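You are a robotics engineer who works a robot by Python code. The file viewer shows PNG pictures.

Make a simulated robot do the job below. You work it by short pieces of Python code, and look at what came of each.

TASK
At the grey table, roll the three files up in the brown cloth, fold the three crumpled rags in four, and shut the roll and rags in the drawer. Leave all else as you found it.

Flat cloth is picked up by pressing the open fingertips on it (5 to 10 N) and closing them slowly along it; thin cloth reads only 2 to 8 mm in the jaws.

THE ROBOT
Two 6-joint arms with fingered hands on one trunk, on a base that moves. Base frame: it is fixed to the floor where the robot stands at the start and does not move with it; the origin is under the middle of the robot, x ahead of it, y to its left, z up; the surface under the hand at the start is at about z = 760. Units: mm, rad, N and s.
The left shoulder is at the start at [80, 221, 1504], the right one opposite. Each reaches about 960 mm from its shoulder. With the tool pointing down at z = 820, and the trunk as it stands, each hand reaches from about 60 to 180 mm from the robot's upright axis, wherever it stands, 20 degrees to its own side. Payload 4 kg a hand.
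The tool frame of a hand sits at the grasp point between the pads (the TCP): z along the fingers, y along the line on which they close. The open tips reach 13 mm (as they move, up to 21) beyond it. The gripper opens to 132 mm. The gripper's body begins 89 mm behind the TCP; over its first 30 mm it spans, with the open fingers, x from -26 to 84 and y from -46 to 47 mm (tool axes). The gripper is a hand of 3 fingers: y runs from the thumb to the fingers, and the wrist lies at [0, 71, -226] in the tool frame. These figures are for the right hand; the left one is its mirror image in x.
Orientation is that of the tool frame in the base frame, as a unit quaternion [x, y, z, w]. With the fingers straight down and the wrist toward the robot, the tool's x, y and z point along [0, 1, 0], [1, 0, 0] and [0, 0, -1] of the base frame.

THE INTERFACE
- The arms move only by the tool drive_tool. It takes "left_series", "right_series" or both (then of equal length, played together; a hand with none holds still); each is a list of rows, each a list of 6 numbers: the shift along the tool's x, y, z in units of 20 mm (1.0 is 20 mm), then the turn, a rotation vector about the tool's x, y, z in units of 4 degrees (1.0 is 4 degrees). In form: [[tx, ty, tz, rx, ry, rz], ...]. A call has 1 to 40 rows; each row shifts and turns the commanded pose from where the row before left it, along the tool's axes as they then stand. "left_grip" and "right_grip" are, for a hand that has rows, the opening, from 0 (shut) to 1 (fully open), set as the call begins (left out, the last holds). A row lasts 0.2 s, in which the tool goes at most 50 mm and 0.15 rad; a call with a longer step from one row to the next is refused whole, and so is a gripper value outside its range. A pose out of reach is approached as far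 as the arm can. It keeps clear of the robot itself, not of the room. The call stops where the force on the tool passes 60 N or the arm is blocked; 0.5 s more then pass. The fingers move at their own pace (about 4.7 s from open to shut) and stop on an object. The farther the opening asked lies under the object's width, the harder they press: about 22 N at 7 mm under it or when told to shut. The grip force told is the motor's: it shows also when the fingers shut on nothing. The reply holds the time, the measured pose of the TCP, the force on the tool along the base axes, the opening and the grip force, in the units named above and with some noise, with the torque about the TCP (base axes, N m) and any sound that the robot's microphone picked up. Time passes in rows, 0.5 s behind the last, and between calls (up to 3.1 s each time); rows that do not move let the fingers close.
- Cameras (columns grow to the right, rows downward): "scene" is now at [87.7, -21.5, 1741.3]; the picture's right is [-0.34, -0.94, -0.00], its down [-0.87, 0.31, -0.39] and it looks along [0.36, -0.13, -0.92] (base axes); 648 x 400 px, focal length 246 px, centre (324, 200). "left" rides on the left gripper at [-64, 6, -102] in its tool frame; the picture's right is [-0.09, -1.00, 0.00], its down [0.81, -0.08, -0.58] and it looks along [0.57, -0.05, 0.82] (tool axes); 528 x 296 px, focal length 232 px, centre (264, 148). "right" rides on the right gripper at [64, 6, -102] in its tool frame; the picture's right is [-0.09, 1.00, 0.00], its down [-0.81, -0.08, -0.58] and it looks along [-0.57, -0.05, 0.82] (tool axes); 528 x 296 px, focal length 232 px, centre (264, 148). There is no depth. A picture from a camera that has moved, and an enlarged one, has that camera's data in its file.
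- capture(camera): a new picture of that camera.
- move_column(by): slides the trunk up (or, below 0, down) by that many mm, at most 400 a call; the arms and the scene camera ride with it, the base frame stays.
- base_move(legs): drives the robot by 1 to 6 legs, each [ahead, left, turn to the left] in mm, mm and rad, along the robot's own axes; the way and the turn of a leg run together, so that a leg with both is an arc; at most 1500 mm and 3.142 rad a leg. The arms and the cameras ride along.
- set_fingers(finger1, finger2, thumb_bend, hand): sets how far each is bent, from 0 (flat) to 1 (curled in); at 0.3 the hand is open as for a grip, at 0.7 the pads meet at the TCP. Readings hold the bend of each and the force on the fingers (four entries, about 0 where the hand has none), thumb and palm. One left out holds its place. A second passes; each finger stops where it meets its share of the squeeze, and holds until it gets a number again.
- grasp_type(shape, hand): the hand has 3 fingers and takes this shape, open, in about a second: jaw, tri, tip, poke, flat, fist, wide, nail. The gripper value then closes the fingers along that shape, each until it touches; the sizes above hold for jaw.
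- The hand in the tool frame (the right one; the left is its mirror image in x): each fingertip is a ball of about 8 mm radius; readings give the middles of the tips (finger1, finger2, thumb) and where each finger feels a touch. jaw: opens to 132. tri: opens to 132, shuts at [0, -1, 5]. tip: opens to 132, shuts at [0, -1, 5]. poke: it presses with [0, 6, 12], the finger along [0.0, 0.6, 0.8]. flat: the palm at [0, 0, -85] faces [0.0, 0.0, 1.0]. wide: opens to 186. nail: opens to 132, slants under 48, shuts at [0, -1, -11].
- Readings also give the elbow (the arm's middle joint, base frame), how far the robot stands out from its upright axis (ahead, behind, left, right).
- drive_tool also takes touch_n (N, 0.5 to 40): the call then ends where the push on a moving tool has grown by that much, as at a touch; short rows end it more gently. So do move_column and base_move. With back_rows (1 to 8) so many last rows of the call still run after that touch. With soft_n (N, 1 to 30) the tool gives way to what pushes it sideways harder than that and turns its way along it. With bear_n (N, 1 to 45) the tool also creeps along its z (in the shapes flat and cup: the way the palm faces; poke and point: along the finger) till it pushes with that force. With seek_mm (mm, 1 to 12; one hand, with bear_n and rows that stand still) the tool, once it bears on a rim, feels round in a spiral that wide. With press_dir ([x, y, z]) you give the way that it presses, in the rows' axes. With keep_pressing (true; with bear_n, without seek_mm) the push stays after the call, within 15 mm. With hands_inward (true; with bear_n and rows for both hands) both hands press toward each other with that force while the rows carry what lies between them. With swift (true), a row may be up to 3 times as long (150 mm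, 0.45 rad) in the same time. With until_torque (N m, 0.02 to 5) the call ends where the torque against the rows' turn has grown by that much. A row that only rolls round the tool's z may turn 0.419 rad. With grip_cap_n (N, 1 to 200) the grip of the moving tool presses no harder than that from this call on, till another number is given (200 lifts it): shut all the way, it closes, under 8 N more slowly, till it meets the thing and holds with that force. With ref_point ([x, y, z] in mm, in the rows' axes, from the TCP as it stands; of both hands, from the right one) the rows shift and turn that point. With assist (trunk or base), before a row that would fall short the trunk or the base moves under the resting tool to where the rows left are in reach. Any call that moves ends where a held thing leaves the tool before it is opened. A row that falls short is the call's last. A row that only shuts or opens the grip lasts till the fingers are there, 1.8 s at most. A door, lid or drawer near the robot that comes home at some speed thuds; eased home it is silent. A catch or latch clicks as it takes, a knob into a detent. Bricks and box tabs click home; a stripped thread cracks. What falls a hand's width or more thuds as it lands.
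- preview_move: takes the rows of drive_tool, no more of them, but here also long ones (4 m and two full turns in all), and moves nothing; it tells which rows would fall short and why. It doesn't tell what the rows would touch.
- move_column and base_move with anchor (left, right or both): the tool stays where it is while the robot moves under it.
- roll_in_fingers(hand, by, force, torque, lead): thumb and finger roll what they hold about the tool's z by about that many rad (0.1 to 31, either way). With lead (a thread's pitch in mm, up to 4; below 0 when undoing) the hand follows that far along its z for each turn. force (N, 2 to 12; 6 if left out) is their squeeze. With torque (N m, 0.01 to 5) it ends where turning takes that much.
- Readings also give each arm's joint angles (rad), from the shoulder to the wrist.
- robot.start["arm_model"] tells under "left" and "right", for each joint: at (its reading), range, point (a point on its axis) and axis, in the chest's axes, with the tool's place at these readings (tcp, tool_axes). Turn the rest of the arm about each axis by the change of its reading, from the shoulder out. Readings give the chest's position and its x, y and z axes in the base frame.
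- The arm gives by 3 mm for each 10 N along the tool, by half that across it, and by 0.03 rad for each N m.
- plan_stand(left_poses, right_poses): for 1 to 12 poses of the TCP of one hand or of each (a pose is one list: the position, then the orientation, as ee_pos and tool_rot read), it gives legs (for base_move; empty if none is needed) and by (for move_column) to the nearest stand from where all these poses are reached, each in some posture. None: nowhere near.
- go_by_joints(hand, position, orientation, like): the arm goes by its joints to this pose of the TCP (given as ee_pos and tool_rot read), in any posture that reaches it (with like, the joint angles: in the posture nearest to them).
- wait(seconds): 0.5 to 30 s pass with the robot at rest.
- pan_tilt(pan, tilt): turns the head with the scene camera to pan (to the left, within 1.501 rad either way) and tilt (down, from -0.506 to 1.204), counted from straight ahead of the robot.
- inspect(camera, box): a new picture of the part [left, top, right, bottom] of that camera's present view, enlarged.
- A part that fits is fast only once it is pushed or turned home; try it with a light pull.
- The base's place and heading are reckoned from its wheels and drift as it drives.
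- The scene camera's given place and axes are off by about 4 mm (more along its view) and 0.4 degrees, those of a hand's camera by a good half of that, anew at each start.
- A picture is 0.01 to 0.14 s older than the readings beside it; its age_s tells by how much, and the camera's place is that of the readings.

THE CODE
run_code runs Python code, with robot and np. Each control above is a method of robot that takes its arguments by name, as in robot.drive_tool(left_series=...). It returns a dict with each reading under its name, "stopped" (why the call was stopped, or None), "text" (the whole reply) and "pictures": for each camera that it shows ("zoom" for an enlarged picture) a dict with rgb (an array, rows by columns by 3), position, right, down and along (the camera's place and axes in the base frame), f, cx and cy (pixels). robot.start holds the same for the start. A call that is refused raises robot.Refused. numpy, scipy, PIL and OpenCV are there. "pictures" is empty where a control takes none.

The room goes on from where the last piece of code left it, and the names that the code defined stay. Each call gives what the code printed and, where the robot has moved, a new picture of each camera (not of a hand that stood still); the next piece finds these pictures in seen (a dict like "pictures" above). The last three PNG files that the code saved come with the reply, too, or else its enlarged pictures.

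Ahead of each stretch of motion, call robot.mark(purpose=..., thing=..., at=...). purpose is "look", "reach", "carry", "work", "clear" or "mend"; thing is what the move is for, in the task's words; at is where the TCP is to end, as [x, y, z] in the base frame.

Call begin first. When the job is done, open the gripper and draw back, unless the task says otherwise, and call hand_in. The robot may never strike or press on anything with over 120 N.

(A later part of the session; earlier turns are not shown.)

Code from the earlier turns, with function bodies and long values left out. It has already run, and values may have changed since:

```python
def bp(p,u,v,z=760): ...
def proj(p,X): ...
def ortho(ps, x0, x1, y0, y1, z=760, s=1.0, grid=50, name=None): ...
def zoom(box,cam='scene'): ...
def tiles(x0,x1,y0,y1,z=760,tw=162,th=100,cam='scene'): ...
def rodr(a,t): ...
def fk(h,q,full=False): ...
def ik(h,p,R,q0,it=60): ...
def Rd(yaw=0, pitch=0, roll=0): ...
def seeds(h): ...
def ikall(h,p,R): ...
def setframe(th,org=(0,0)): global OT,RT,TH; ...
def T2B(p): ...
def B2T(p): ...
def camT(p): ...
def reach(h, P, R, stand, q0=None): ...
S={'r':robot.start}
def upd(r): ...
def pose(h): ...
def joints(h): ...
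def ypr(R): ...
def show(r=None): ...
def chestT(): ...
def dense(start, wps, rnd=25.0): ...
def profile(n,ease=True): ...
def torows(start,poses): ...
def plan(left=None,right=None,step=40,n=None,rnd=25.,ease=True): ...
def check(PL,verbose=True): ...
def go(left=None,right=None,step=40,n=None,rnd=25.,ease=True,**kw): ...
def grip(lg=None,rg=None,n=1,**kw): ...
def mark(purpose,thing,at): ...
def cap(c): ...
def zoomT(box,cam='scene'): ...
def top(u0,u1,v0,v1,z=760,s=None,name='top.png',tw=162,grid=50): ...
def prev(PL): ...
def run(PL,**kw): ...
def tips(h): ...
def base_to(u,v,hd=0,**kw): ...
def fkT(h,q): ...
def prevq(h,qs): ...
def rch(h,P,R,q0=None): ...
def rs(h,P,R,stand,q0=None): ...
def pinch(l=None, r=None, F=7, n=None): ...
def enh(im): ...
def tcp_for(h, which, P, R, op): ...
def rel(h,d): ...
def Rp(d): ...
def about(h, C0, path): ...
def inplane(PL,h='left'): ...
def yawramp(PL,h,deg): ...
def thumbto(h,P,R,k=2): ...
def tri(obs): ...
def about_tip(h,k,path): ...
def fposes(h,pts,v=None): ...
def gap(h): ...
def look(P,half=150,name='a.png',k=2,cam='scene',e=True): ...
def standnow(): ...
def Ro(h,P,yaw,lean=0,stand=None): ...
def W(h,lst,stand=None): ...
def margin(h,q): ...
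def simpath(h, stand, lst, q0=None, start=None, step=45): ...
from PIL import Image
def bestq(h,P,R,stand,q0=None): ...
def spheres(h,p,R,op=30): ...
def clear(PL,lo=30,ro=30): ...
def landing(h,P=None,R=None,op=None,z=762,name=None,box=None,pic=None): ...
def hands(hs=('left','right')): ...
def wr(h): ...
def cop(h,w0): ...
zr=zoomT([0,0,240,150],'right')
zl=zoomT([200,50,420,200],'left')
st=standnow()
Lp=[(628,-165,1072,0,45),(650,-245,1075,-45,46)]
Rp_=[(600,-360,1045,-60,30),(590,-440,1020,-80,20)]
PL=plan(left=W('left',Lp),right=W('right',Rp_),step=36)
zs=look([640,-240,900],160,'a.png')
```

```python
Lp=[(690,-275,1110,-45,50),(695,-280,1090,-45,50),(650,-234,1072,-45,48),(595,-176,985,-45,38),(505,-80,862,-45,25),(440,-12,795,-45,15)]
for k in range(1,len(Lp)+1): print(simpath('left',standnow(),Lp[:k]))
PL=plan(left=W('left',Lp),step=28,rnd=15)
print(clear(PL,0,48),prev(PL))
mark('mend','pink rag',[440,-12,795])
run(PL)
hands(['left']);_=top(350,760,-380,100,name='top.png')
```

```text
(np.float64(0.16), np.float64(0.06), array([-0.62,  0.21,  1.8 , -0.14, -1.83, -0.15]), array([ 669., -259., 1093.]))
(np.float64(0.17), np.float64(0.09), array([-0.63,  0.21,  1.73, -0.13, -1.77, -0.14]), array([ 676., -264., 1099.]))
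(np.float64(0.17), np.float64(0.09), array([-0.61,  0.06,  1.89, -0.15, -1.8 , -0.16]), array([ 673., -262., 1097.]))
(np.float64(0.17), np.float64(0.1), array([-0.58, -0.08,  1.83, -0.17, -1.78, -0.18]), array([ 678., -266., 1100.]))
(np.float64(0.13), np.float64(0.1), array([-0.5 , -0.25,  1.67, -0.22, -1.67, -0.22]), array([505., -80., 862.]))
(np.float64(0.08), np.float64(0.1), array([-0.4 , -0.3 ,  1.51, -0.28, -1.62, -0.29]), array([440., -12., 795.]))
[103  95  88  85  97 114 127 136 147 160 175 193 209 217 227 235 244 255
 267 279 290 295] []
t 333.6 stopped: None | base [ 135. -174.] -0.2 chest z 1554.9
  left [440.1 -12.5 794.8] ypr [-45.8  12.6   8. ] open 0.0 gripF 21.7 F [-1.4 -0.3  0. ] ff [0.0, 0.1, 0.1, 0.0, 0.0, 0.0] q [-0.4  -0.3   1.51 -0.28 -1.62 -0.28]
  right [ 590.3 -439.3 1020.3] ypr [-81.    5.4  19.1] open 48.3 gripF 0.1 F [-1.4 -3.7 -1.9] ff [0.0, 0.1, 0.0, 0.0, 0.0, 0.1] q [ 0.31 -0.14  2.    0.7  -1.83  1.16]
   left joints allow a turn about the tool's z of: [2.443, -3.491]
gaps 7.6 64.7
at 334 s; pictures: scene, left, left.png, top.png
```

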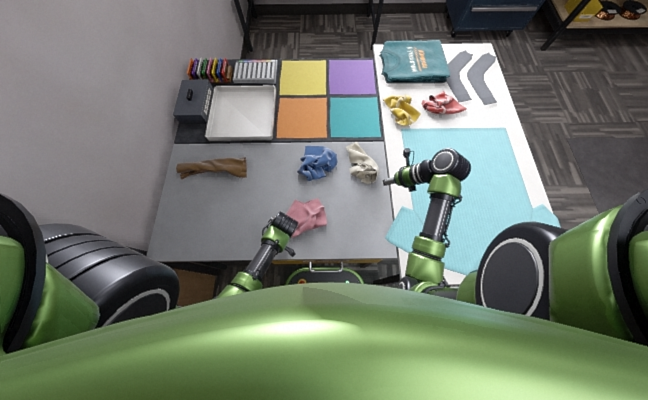

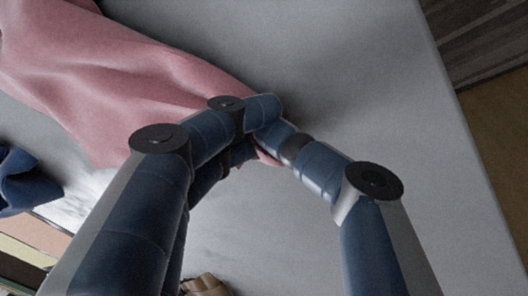

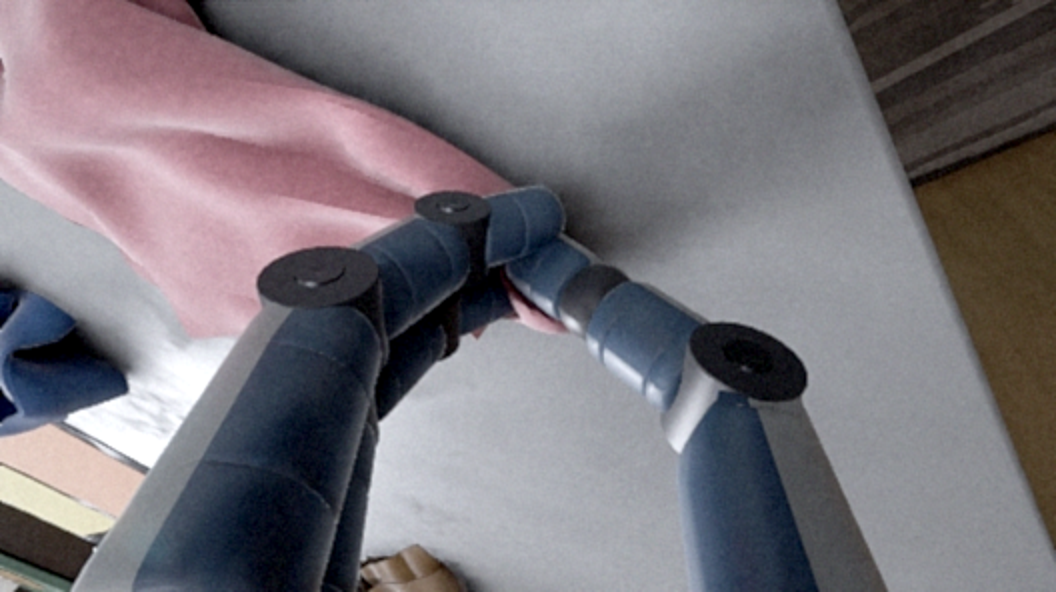

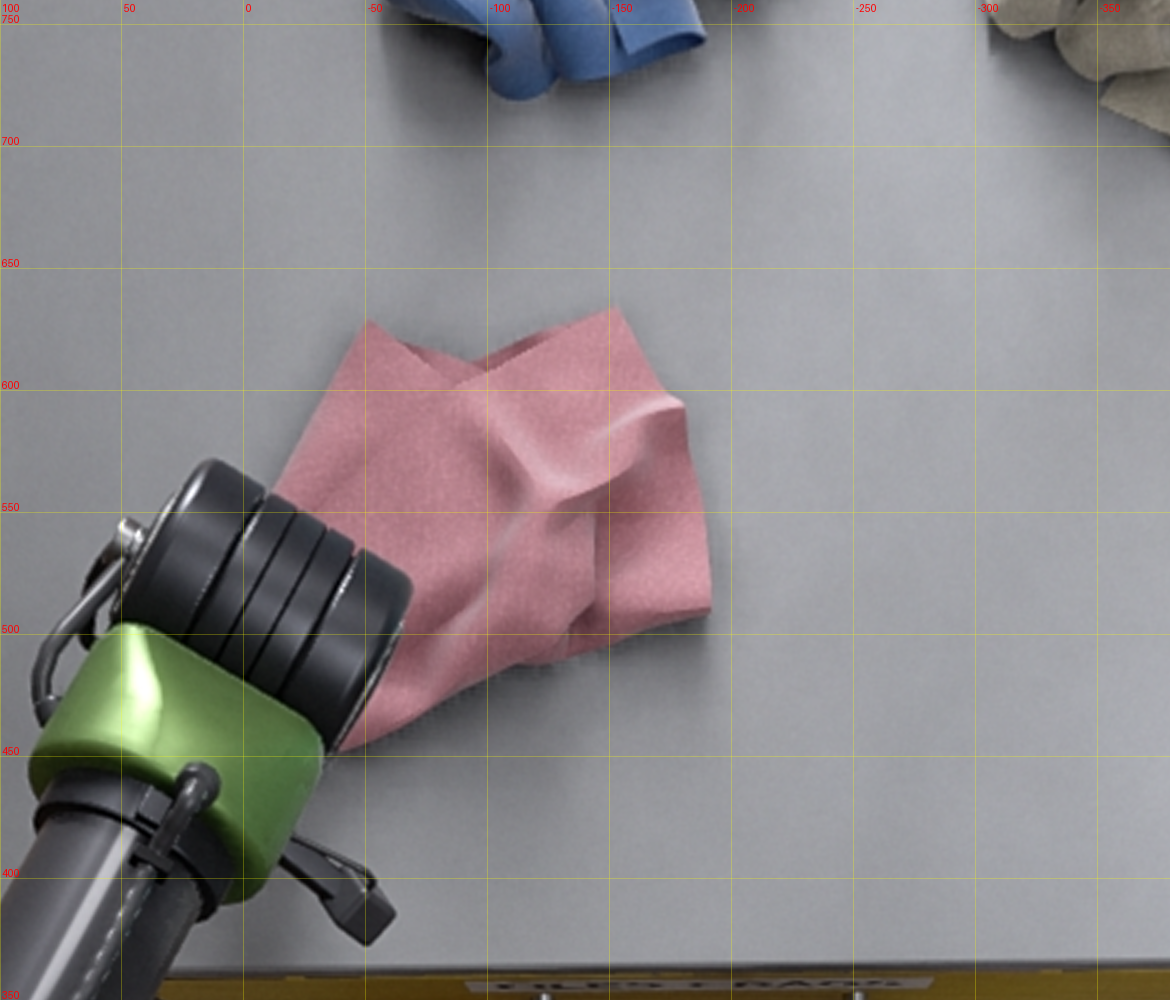

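```python
zs=look([560,-120,775],95,'a.png')
p=cap('right');Image.fromarray(enh(p['rgb'])).resize((1056,592),Image.BICUBIC).save('right.png')
zl=zoomT([0,0,260,200],'left');Image.fromarray(enh(zl['rgb'])).resize((1056,592),Image.BICUBIC).save('zl.png')
```

```text
at 334 s; pictures: a.png, right.png, zl.png
```

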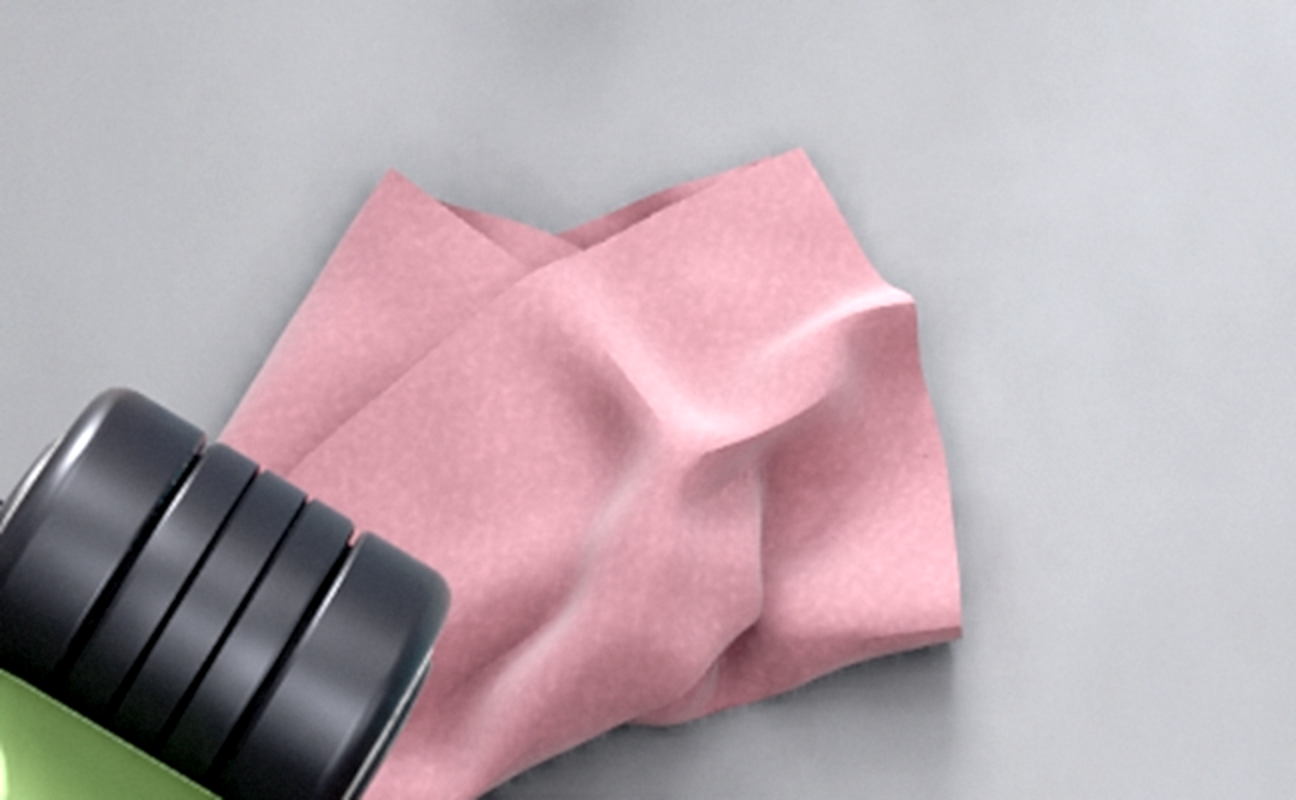

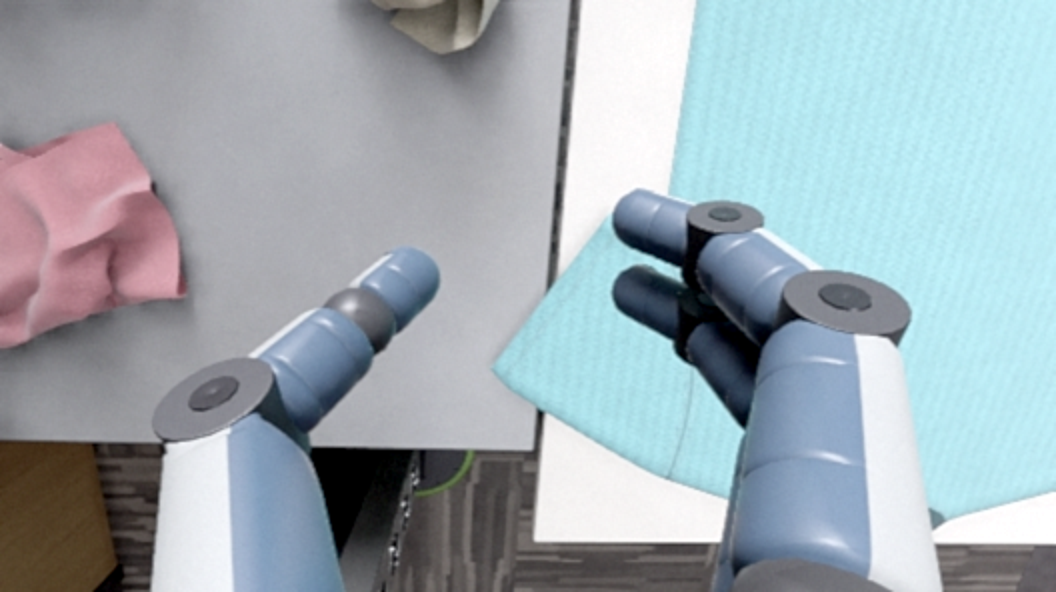

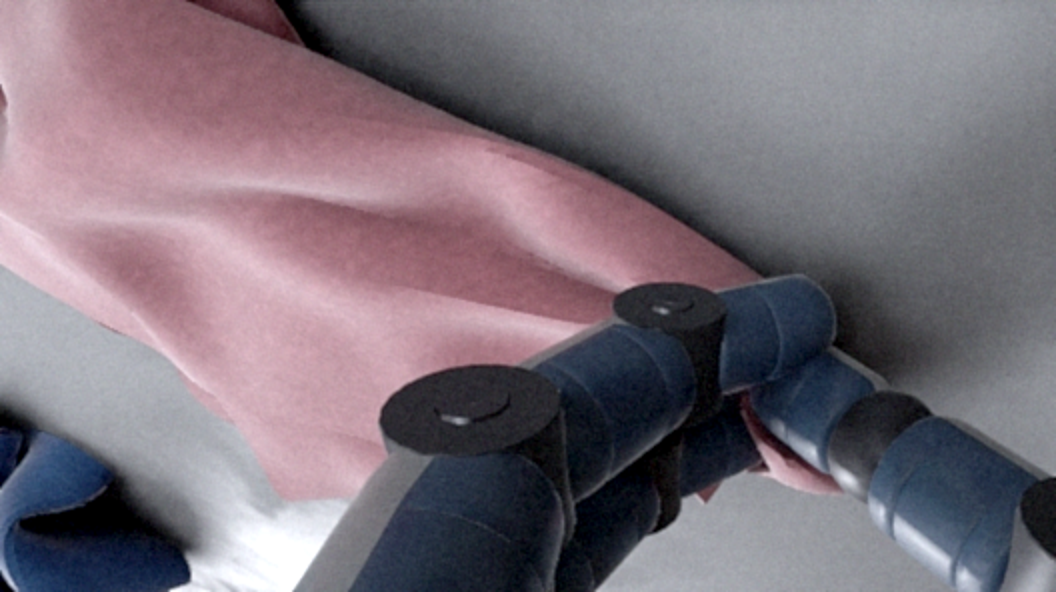

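```python
zr=zoomT([0,40,140,190],'right');Image.fromarray(enh(zr['rgb'])).resize((1056,592),Image.BICUBIC).save('zr.png')
for n,a,b in [('A',(801,149),(115,122)),('ridge end',(914,300),(152,188)),('M',(961,636),(186,294))]:
    print(n,tri([(zs,a[0]/2,a[1]/2),(p,b[0]/2,b[1]/2)]))
for cz in (1555,1520,1490,1460):
    st=(135,-174,cz)
    print(cz,[ (y,round(bestq('right',[585,-162,778],Rd(y),st,joints('right'))[0],2)) for y in (31,15,0)], round(bestq('left',*pose('left'),st,joints('left'))[0],2))
```

```text
A (array([ 629.3, -153.9,  765.3]), [2.6, 2.6])
ridge end (array([ 585.2, -181.8,  778.4]), [2.4, 2.4])
M (array([ 504.1, -192.3,  772.4]), [1.7, 1.7])
1555 [(31, -1), (15, -1), (0, -1)] 0.09
1520 [(31, -1), (15, -1), (0, np.float64(0.12))] 0.05
1490 [(31, np.float64(0.16)), (15, np.float64(0.17)), (0, np.float64(0.2))] 0.03
1460 [(31, np.float64(0.02)), (15, np.float64(0.03)), (0, np.float64(0.07))] 0.01
at 334 s; pictures: zr.png
```

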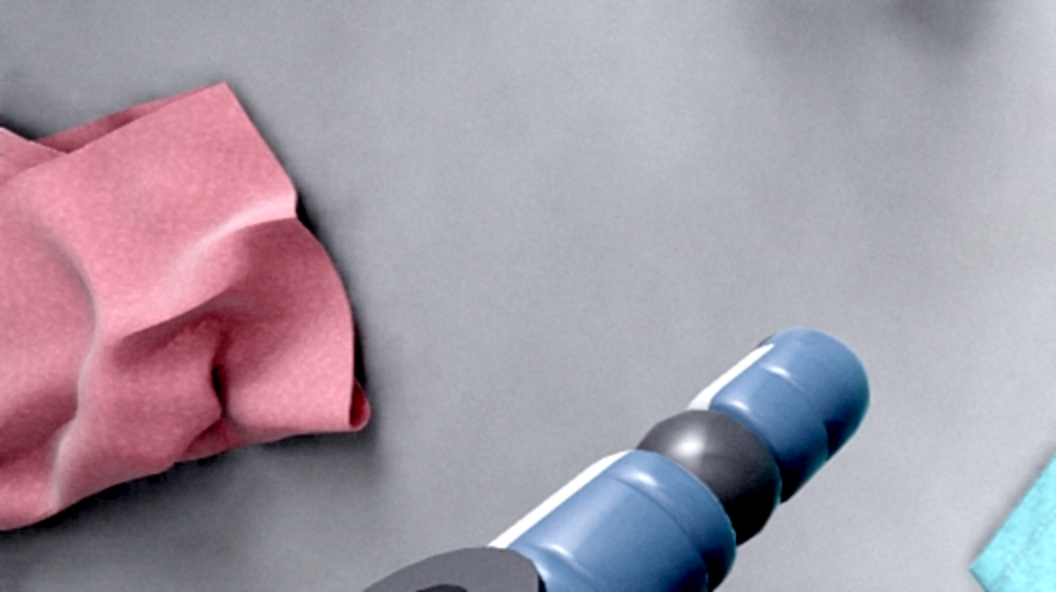

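```python
mark('reach','pink rag',[579,-166,815])
r=upd(robot.move_column(by=-60,anchor='left'));show()
PL=plan(right=W('right',[(575,-260,900,-15,15),(579,-166,818,20,4)]),step=42)
print(clear(PL,0,30),prev(PL))
if clear(PL,0,30).min()>12:
    run(PL,rg=28)
    pr=landing('right',P=[579,-166,775],R=Rd(20))
```

```text
t 335.2 stopped: None | base [ 135. -174.] -0.2 chest z 1495.6
  left [439.8 -12.3 795.8] ypr [-45.8  12.6   8. ] open 0.0 gripF 22.2 F [-1.7 -0.3 -0.1] ff [0.0, 0.0, 0.1, 0.0, 0.0, 0.0] q [-0.4  -0.36  1.74 -0.29 -1.78 -0.33]
  right [ 590.4 -439.   960.8] ypr [-81.    5.4  19.1] open 48.3 gripF 0.0 F [-1.8 -3.5 -1.5] ff [0.0, 0.1, 0.0, 0.0, 0.0, 0.0] q [ 0.31 -0.14  2.    0.7  -1.83  1.16]
[289 275 258 242 225 209 192 174 152 132 117 105  97  92  91  92] ['right hand would fall short: row 9, 10, 12 (row 9: joint 5 at its end (1 is at the shoulder); short by 20.0 mm and 0.122 rad; another posture of the arm reaches the last pose; with assist the robot looks for a place from which the rows are in reach)']
Traceback (most recent call last):
  File "code123", line 6, in <module>
    run(PL,rg=28)
    ~~~^^^^^^^^^^
  File "code11", line 9, in run
    if b: raise RuntimeError(str(b))
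          ^^^^^^^^^^^^^^^^^^^^^^^^^^
RuntimeError: ['right hand would fall short: row 9, 10, 12 (row 9: joint 5 at its end (1 is at the shoulder); short by 20.0 mm and 0.122 rad; another posture of the arm reaches the last pose; with assist the robot looks for a place from which the rows are in reach)']
at 335 s; pictures: scene, right
```

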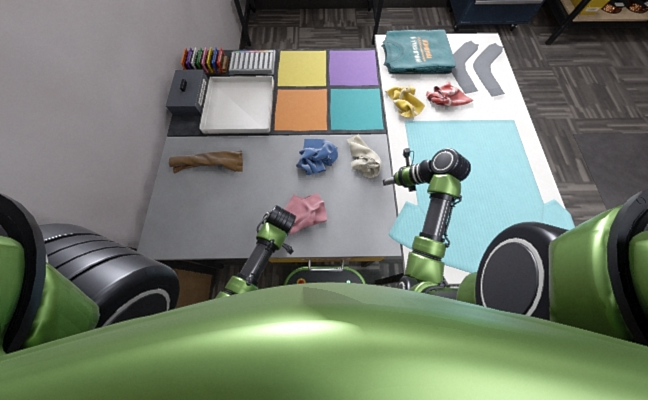

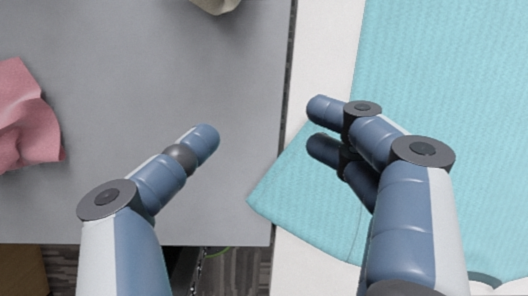

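```python
def AW(h,lst,stand=None,m0=0.09):
    # waypoints (u,v,z,yaw[,least lean]); lean raised as far as the wrist needs; a 6th entry fixes the lean
    st=stand or standnow();q=joints(h);out=[]
    for w in lst:
        l0=w[4] if len(w)>4 else 0
        for l in np.arange(l0,81,2.):
            R=Ro(h,w[:3],w[3],l,st);q2,ok=reach(h,w[:3],R,st,q)
            if len(w)>5 or (ok and q2[4]>-2.007+m0 and q2[2]>0.33): break
        else: print('no lean for',h,w);l=l0;R=Ro(h,w[:3],w[3],l,st)
        q=q2;out.append((np.array(w[:3],float),R));print(h[0],tuple(int(round(x)) for x in w[:4]),'lean',l,'m',round(float(margin(h,q)),2),end=' | ')
    print();return out
PL=plan(right=AW('right',[(575,-265,895,-15,12),(579,-166,815,20)]),step=42)
print(clear(PL,0,30),prev(PL))
run(PL,rg=28)
pr=landing('right',P=[579,-166,775],R=Rd(20))
```

```text
r (575, -265, 895, -15) lean 24.0 m 0.11 | r (579, -166, 815, 20) lean 12.0 m 0.11 | 
[289 275 259 241 225 208 192 171 149 130 114 102  93  88  87  87] []
t 339.6 stopped: None | base [ 135. -174.] -0.2 chest z 1495.6
  left [439.7 -11.8 794.8] ypr [-45.8  12.7   8.1] open 0.0 gripF 22.0 F [-1.4 -0.3 -0.4] ff [0.0, 0.0, 0.0, 0.1, 0.0, 0.0] q [-0.4  -0.36  1.74 -0.29 -1.78 -0.33]
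  right [ 579.  -166.5  814.3] ypr [19.7 12.   2.6] open 27.3 gripF 0.1 F [-0.4  0.6  0.1] ff [0.0, 0.1, 0.0, 0.1, 0.0, 0.0] q [-0.54  0.22  1.21  0.13 -1.9   0.18]
   right joints allow a turn about the tool's z of: [2.793, -3.316]
at 340 s; pictures: scene, right, right.png
```

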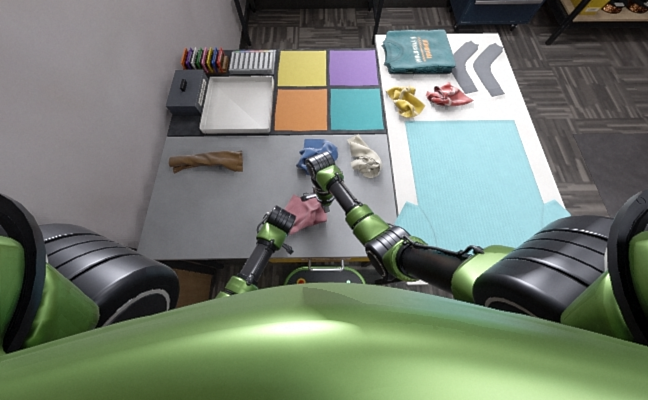

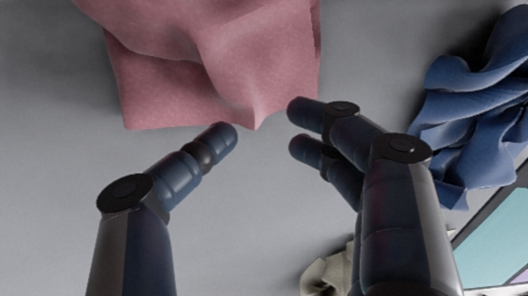

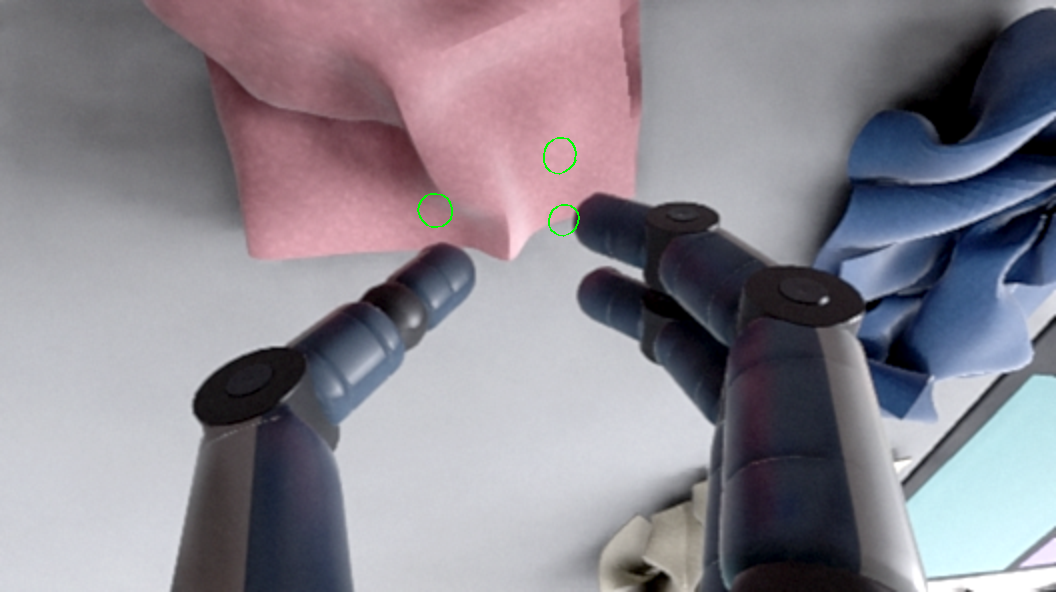

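```python
mark('reach','pink rag',[581,-163,775])
go(right=[([581,-163,785],Rd(20,1)),([581,-163,776],Rd(20))],step=13,rnd=5,rg=32)
mark('work','pink rag',[581,-163,775])
pinch(r=32,F=6)
print(S['r']['right_fingertips']);hands(['right'])
```

```text
t 341.7 stopped: None | base [ 135. -174.] -0.2 chest z 1495.6
  left [439.5 -11.9 794.9] ypr [-45.8  12.7   8.1] open 0.0 gripF 22.1 F [-1.2 -0.7  0. ] ff [0.0, 0.0, 0.0, 0.1, 0.1, 0.0] q [-0.4  -0.36  1.74 -0.29 -1.78 -0.33]
  right [ 580.4 -163.3  776.5] ypr [20.  -0.2  0. ] open 31.5 gripF 0.1 F [-0.1  1.1  1.9] ff [0.1, 0.0, 0.0, 0.0, 0.1, 0.1] q [-0.55  0.49  0.65  0.13 -1.82  0.18]
   right joints allow a turn about the tool's z of: [2.793, -3.142]
t 342.5 stopped: None | base [ 135. -174.] -0.2 chest z 1495.6
  left [439.6 -11.7 794.8] ypr [-45.8  12.7   8.1] open 0.0 gripF 21.4 F [-0.8 -0.7 -0.1] ff [0.0, 0.0, 0.0, 0.0, 0.1, 0.0] q [-0.4  -0.36  1.74 -0.29 -1.78 -0.33]
  right [ 581.  -163.2  776. ] ypr [20.  -0.2  0.1] open 32.3 gripF 0.0 F [-0.6  0.8  4.7] ff [0.0, 0.0, 0.1, 0.1, 0.1, 0.0] q [-0.55  0.49  0.64  0.13 -1.82  0.18]
   right joints allow a turn about the tool's z of: [2.793, -3.142]
t 344.8 stopped: None | base [ 135. -174.] -0.2 chest z 1495.6
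  left [439.6 -11.8 794.9] ypr [-45.8  12.7   8.1] open 0.0 gripF 22.8 F [-0.9 -0.8 -0.3] ff [0.0, 0.0, 0.0, 0.0, 0.1, 0.0] q [-0.4  -0.36  1.74 -0.29 -1.78 -0.33]
  right [ 581.6 -162.5  776.2] ypr [20.  -0.2  0.1] open 0.0 gripF 21.7 F [-0.2  1.2  5.3] ff [0.1, 0.0, 0.0, 0.0, 0.0, 0.0] q [-0.55  0.5   0.62  0.13 -1.81  0.18]
   right joints allow a turn about the tool's z of: [2.793, -3.142]
[[11.9, 4.6, 5.3], [-12.2, 3.4, 6.0], [0.3, -10.3, 3.5]]
gaps 7.6 14.3
at 345 s; pictures: scene, right, right.png
```

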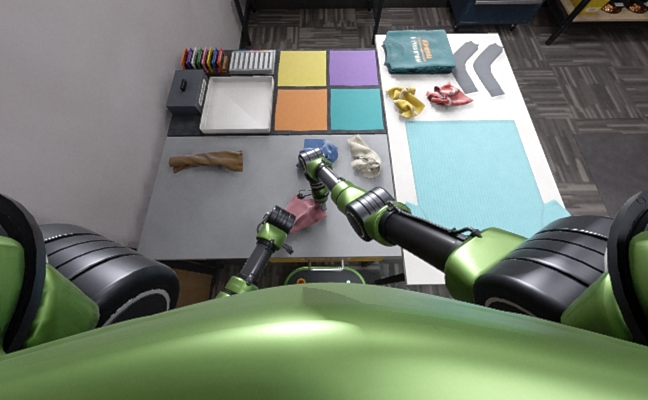

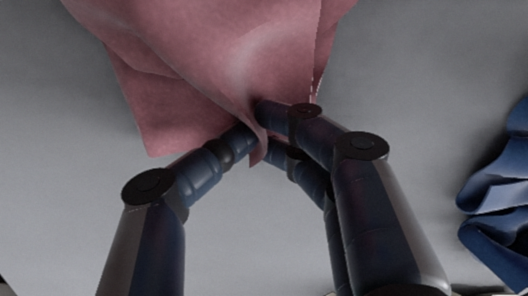

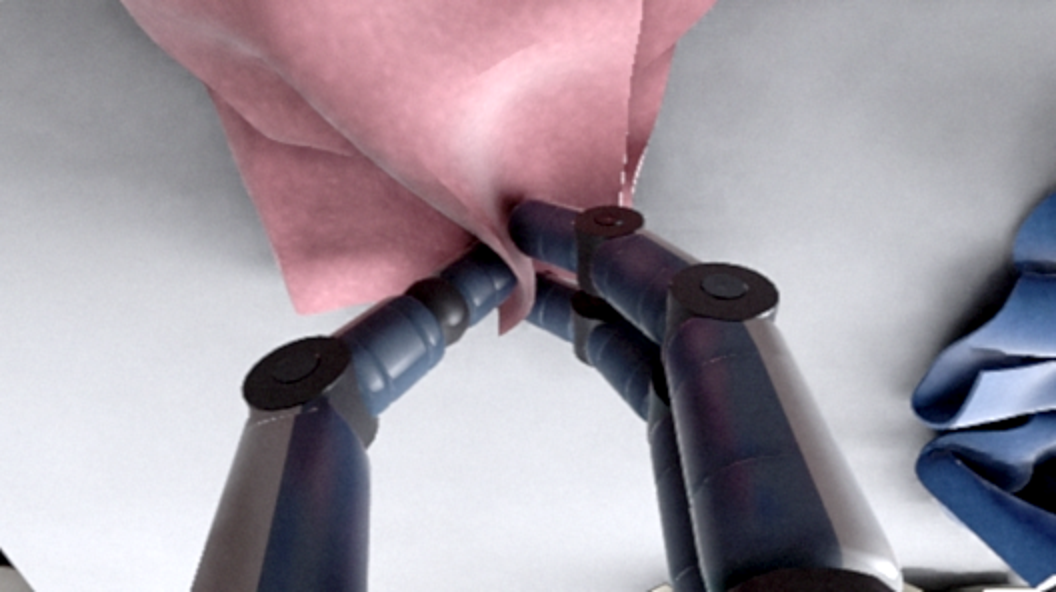

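```python
PL=plan(left=AW('left',[(490,-35,870,-15,15),(580,-70,980,20,25),(640,-80,1055,35,30)]),right=AW('right',[(590,-205,865,5,10),(620,-260,980,-15,25),(640,-285,1045,-25,30)]),step=32)
print(clear(PL,0,0),prev(PL),[int(np.linalg.norm(a[0]-b[0])) for a,b in zip(PL['left'],PL['right'])])
mark('work','pink rag',[640,-80,1055])
run(PL)
hands();zs=look([640,-180,920],200,'a.png')
```

```text
l (490, -35, 870, -15) lean 23.0 m 0.06 | l (580, -70, 980, 20) lean 35.0 m 0.09 | l (640, -80, 1055, 35) lean 40.0 m 0.1 | 
r (590, -205, 865, 5) lean 22.0 m 0.11 | r (620, -260, 980, -15) lean 37.0 m 0.12 | r (640, -285, 1045, -25) lean 44.0 m 0.12 | 
[87 83 80 79 79 79 80 71 66 63 63 64 68 74 83 92 97] [] [206, 203, 200, 198, 195, 193, 190, 188, 188, 189, 190, 191, 193, 196, 199, 203, 205]
t 349.6 stopped: None | base [ 135. -174.] -0.2 chest z 1495.6
  left [ 640.2  -80.2 1055.3] ypr [ 41.8  23.8 -33.5] open 0.0 gripF 21.6 F [ 1.1  0.3 -1.1] ff [0.0, 0.0, 0.0, 0.0, 0.1, 0.0] q [-0.11 -0.06  2.15  0.59 -1.92  0.78]
  right [ 638.5 -285.6 1042.9] ypr [-34.1  32.4  31.5] open 0.0 gripF 22.1 F [-1.6 -2.   0.1] ff [0.0, 0.0, 0.0, 0.0, 0.0, 0.0] q [-0.13 -0.1   2.15  0.47 -1.88  0.57]
   left joints allow a turn about the tool's z of: [0.175, -2.094] | right joints allow a turn about the tool's z of: [2.094, -3.665]
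gaps 6.3 12.8
at 350 s; pictures: scene, right, left, left.png, right.png, a.png
```

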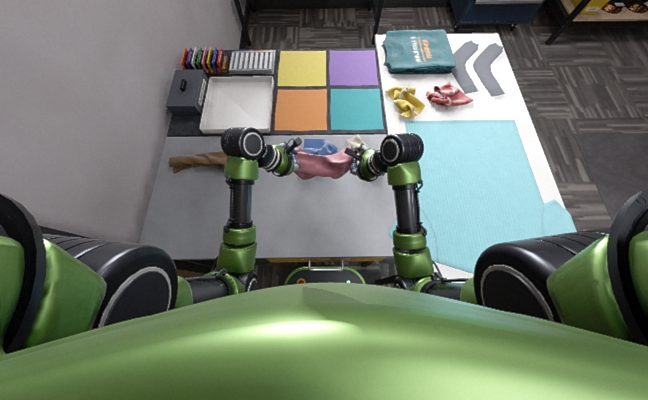

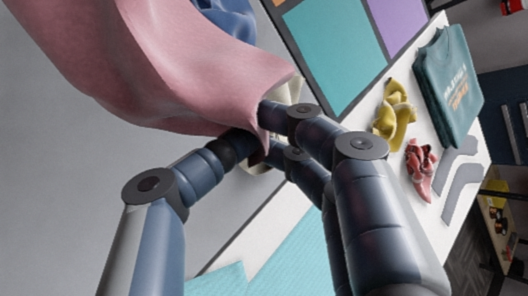

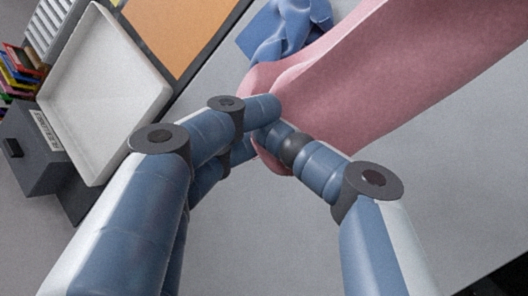

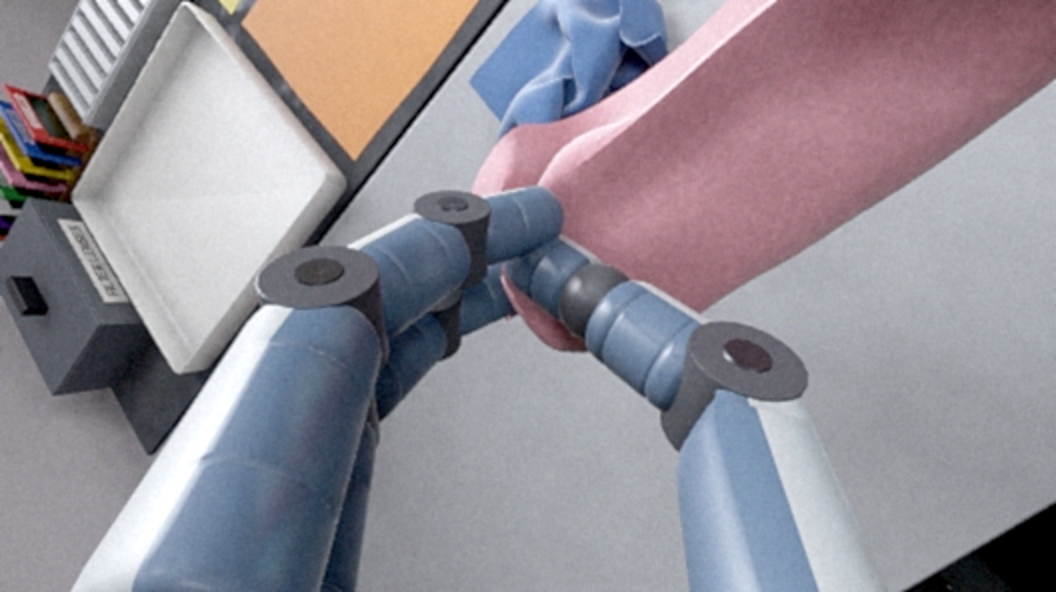

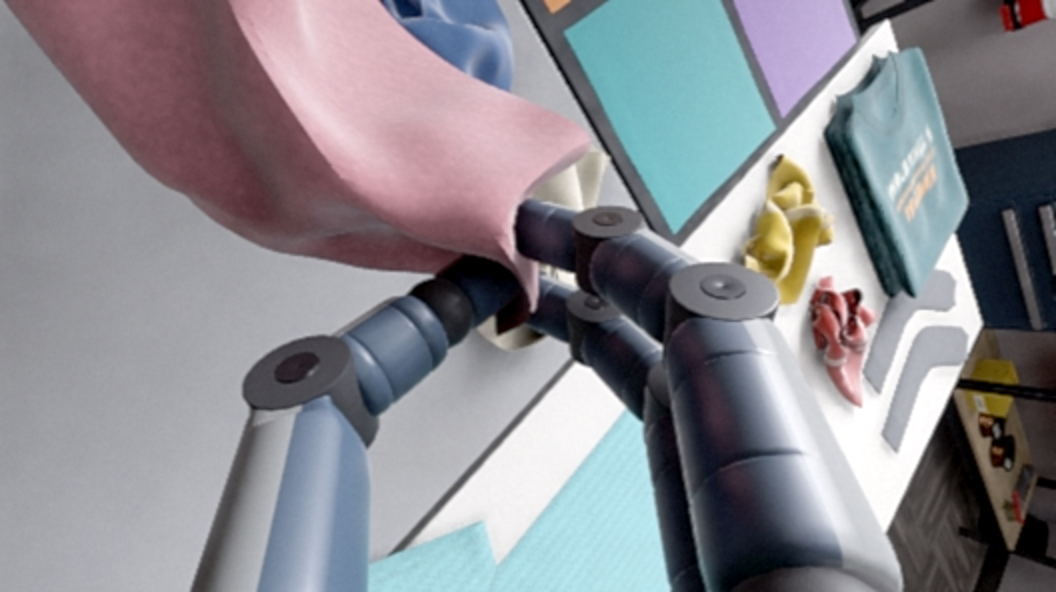

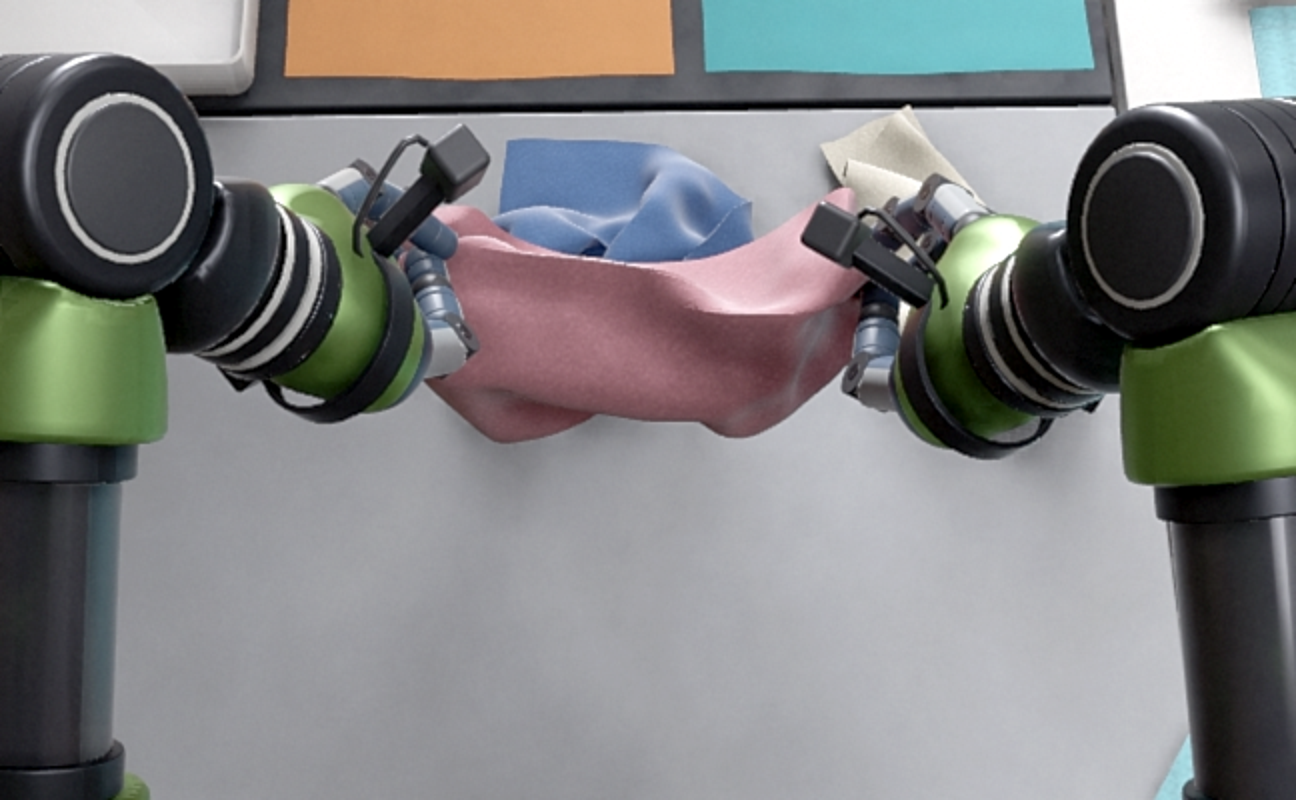

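```python
pth=[(655,1030),(615,1000),(545,930),(455,842),(408,800)]
PL=plan(left=AW('left',[(u,-68,z+4,35,8) for u,z in pth]),right=AW('right',[(u+8,-292,z,-25,8) for u,z in pth]),step=26,rnd=15)
print(clear(PL,0,0).min(),prev(PL))
mark('work','pink rag',[408,-68,804])
run(PL)
hands();_=top(350,760,-400,40,name='top.png')
```

```text
l (655, -68, 1034, 35) lean 38.0 m 0.1 | l (615, -68, 1004, 35) lean 34.0 m 0.1 | l (545, -68, 934, 35) lean 24.0 m 0.12 | l (455, -68, 846, 35) lean 8.0 m 0.1 | l (408, -68, 804, 35) lean 8.0 m 0.01 | 
r (663, -292, 1030, -25) lean 42.0 m 0.11 | r (623, -292, 1000, -25) lean 38.0 m 0.11 | r (553, -292, 930, -25) lean 28.0 m 0.12 | r (463, -292, 842, -25) lean 12.0 m 0.12 | r (416, -292, 800, -25) lean 8.0 m 0.2 | 
84 []
t 353.4 stopped: None | base [ 135. -174.] -0.2 chest z 1495.6
  left [407.2 -69.4 804.6] ypr [35.4  3.1 -7.1] open 0.0 gripF 22.5 F [0.7 0.3 1.2] ff [0.1, 0.0, 0.1, 0.1, 0.1, 0.1] q [-0.24 -0.37  1.76  0.55 -1.74  0.81]
  right [ 415.4 -289.9  800.3] ypr [-25.5   4.6   6.7] open 0.0 gripF 21.9 F [-1.5 -0.7 -0.9] ff [0.0, 0.0, 0.0, 0.0, 0.1, 0.1] q [-0.26 -0.33  1.72  0.48 -1.8   0.67]
   left joints allow a turn about the tool's z of: [4.014, -1.745] | right joints allow a turn about the tool's z of: [1.92, -3.84]
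gaps 6.3 12.8
at 353 s; pictures: scene, right, left, left.png, right.png, top.png
```

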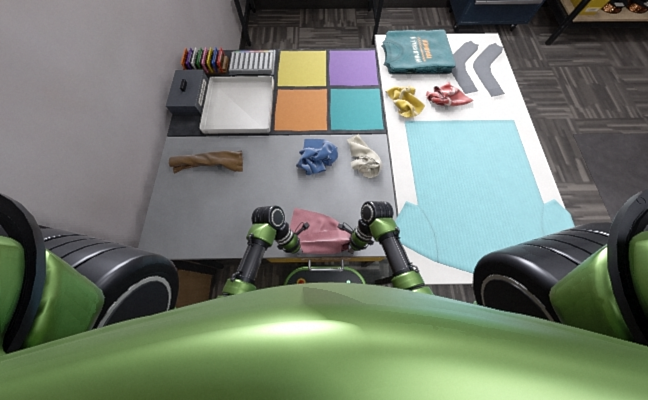

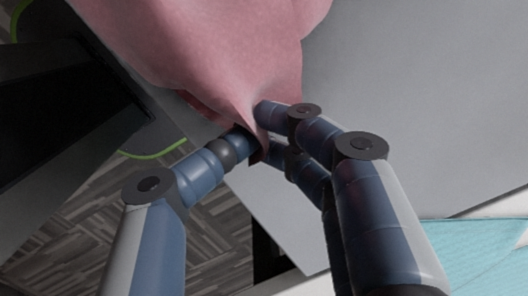

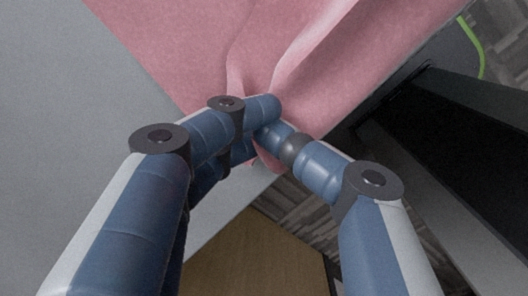

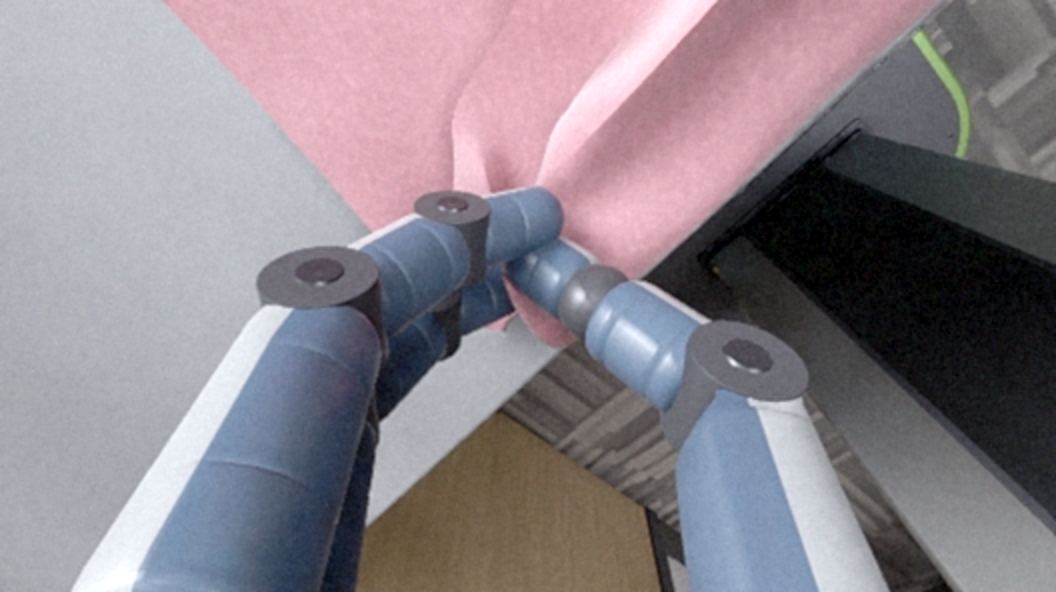

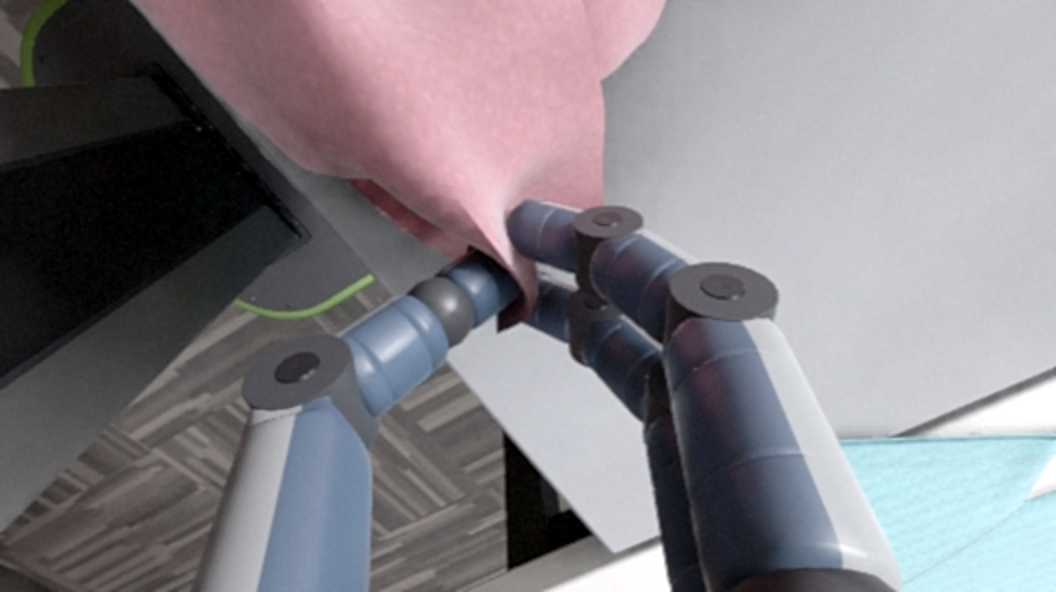

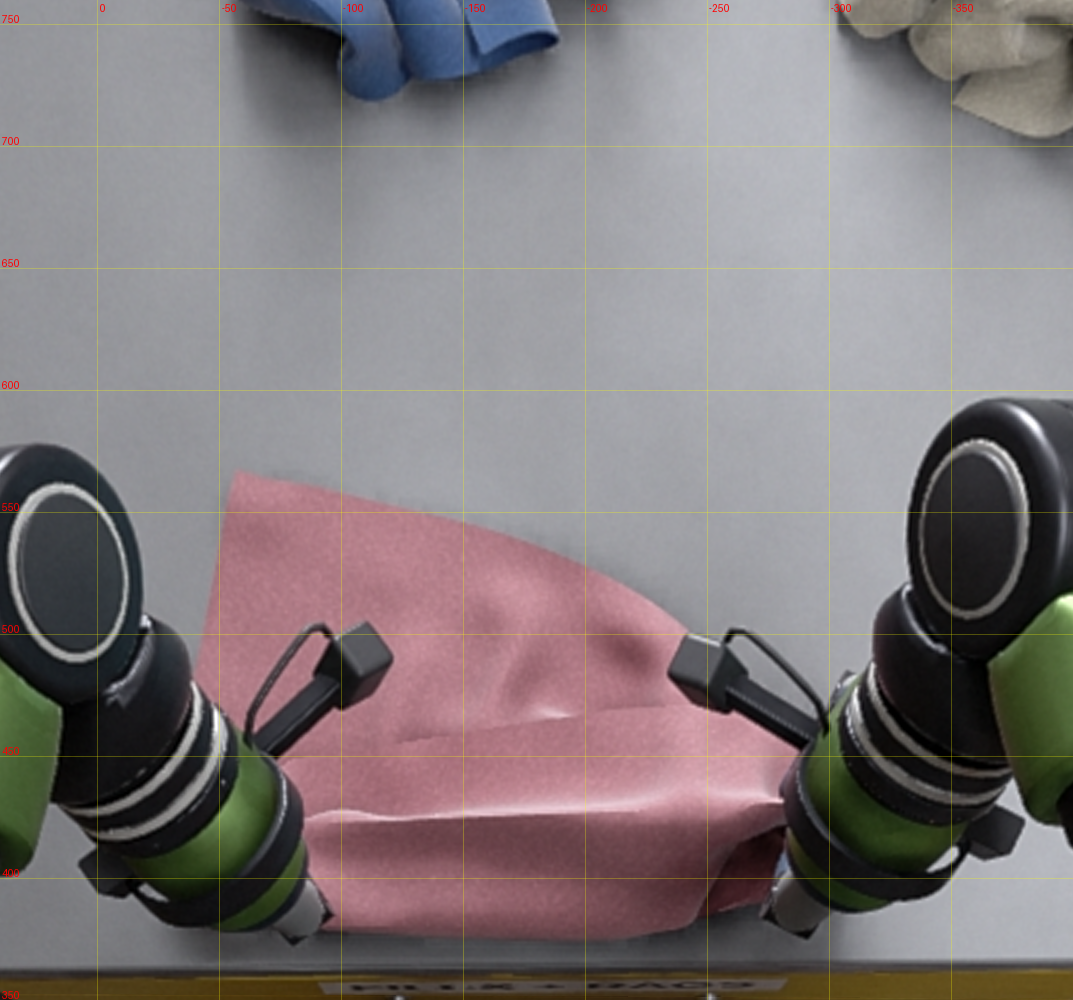

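```python
zr=zoomT([140,40,340,190],'right');Image.fromarray(enh(zr['rgb'])).resize((1056,592),Image.BICUBIC).save('zr.png')
zs=look([460,-230,775],80,'a.png')
pr=S['right_pic']
for px in [(350,180),(440,255),(603,78),(665,0),(603,205)]: print(px,bp(pr,px[0]/2,px[1]/2,763).round())
```

```text
(350, 180) [ 378. -250.  763.]
(440, 255) [ 386. -285.  763.]
(603, 78) [ 458. -265.  763.]
(665, 0) [ 481. -257.  763.]
(603, 205) [ 441. -299.  763.]
at 353 s; pictures: zr.png, a.png
```

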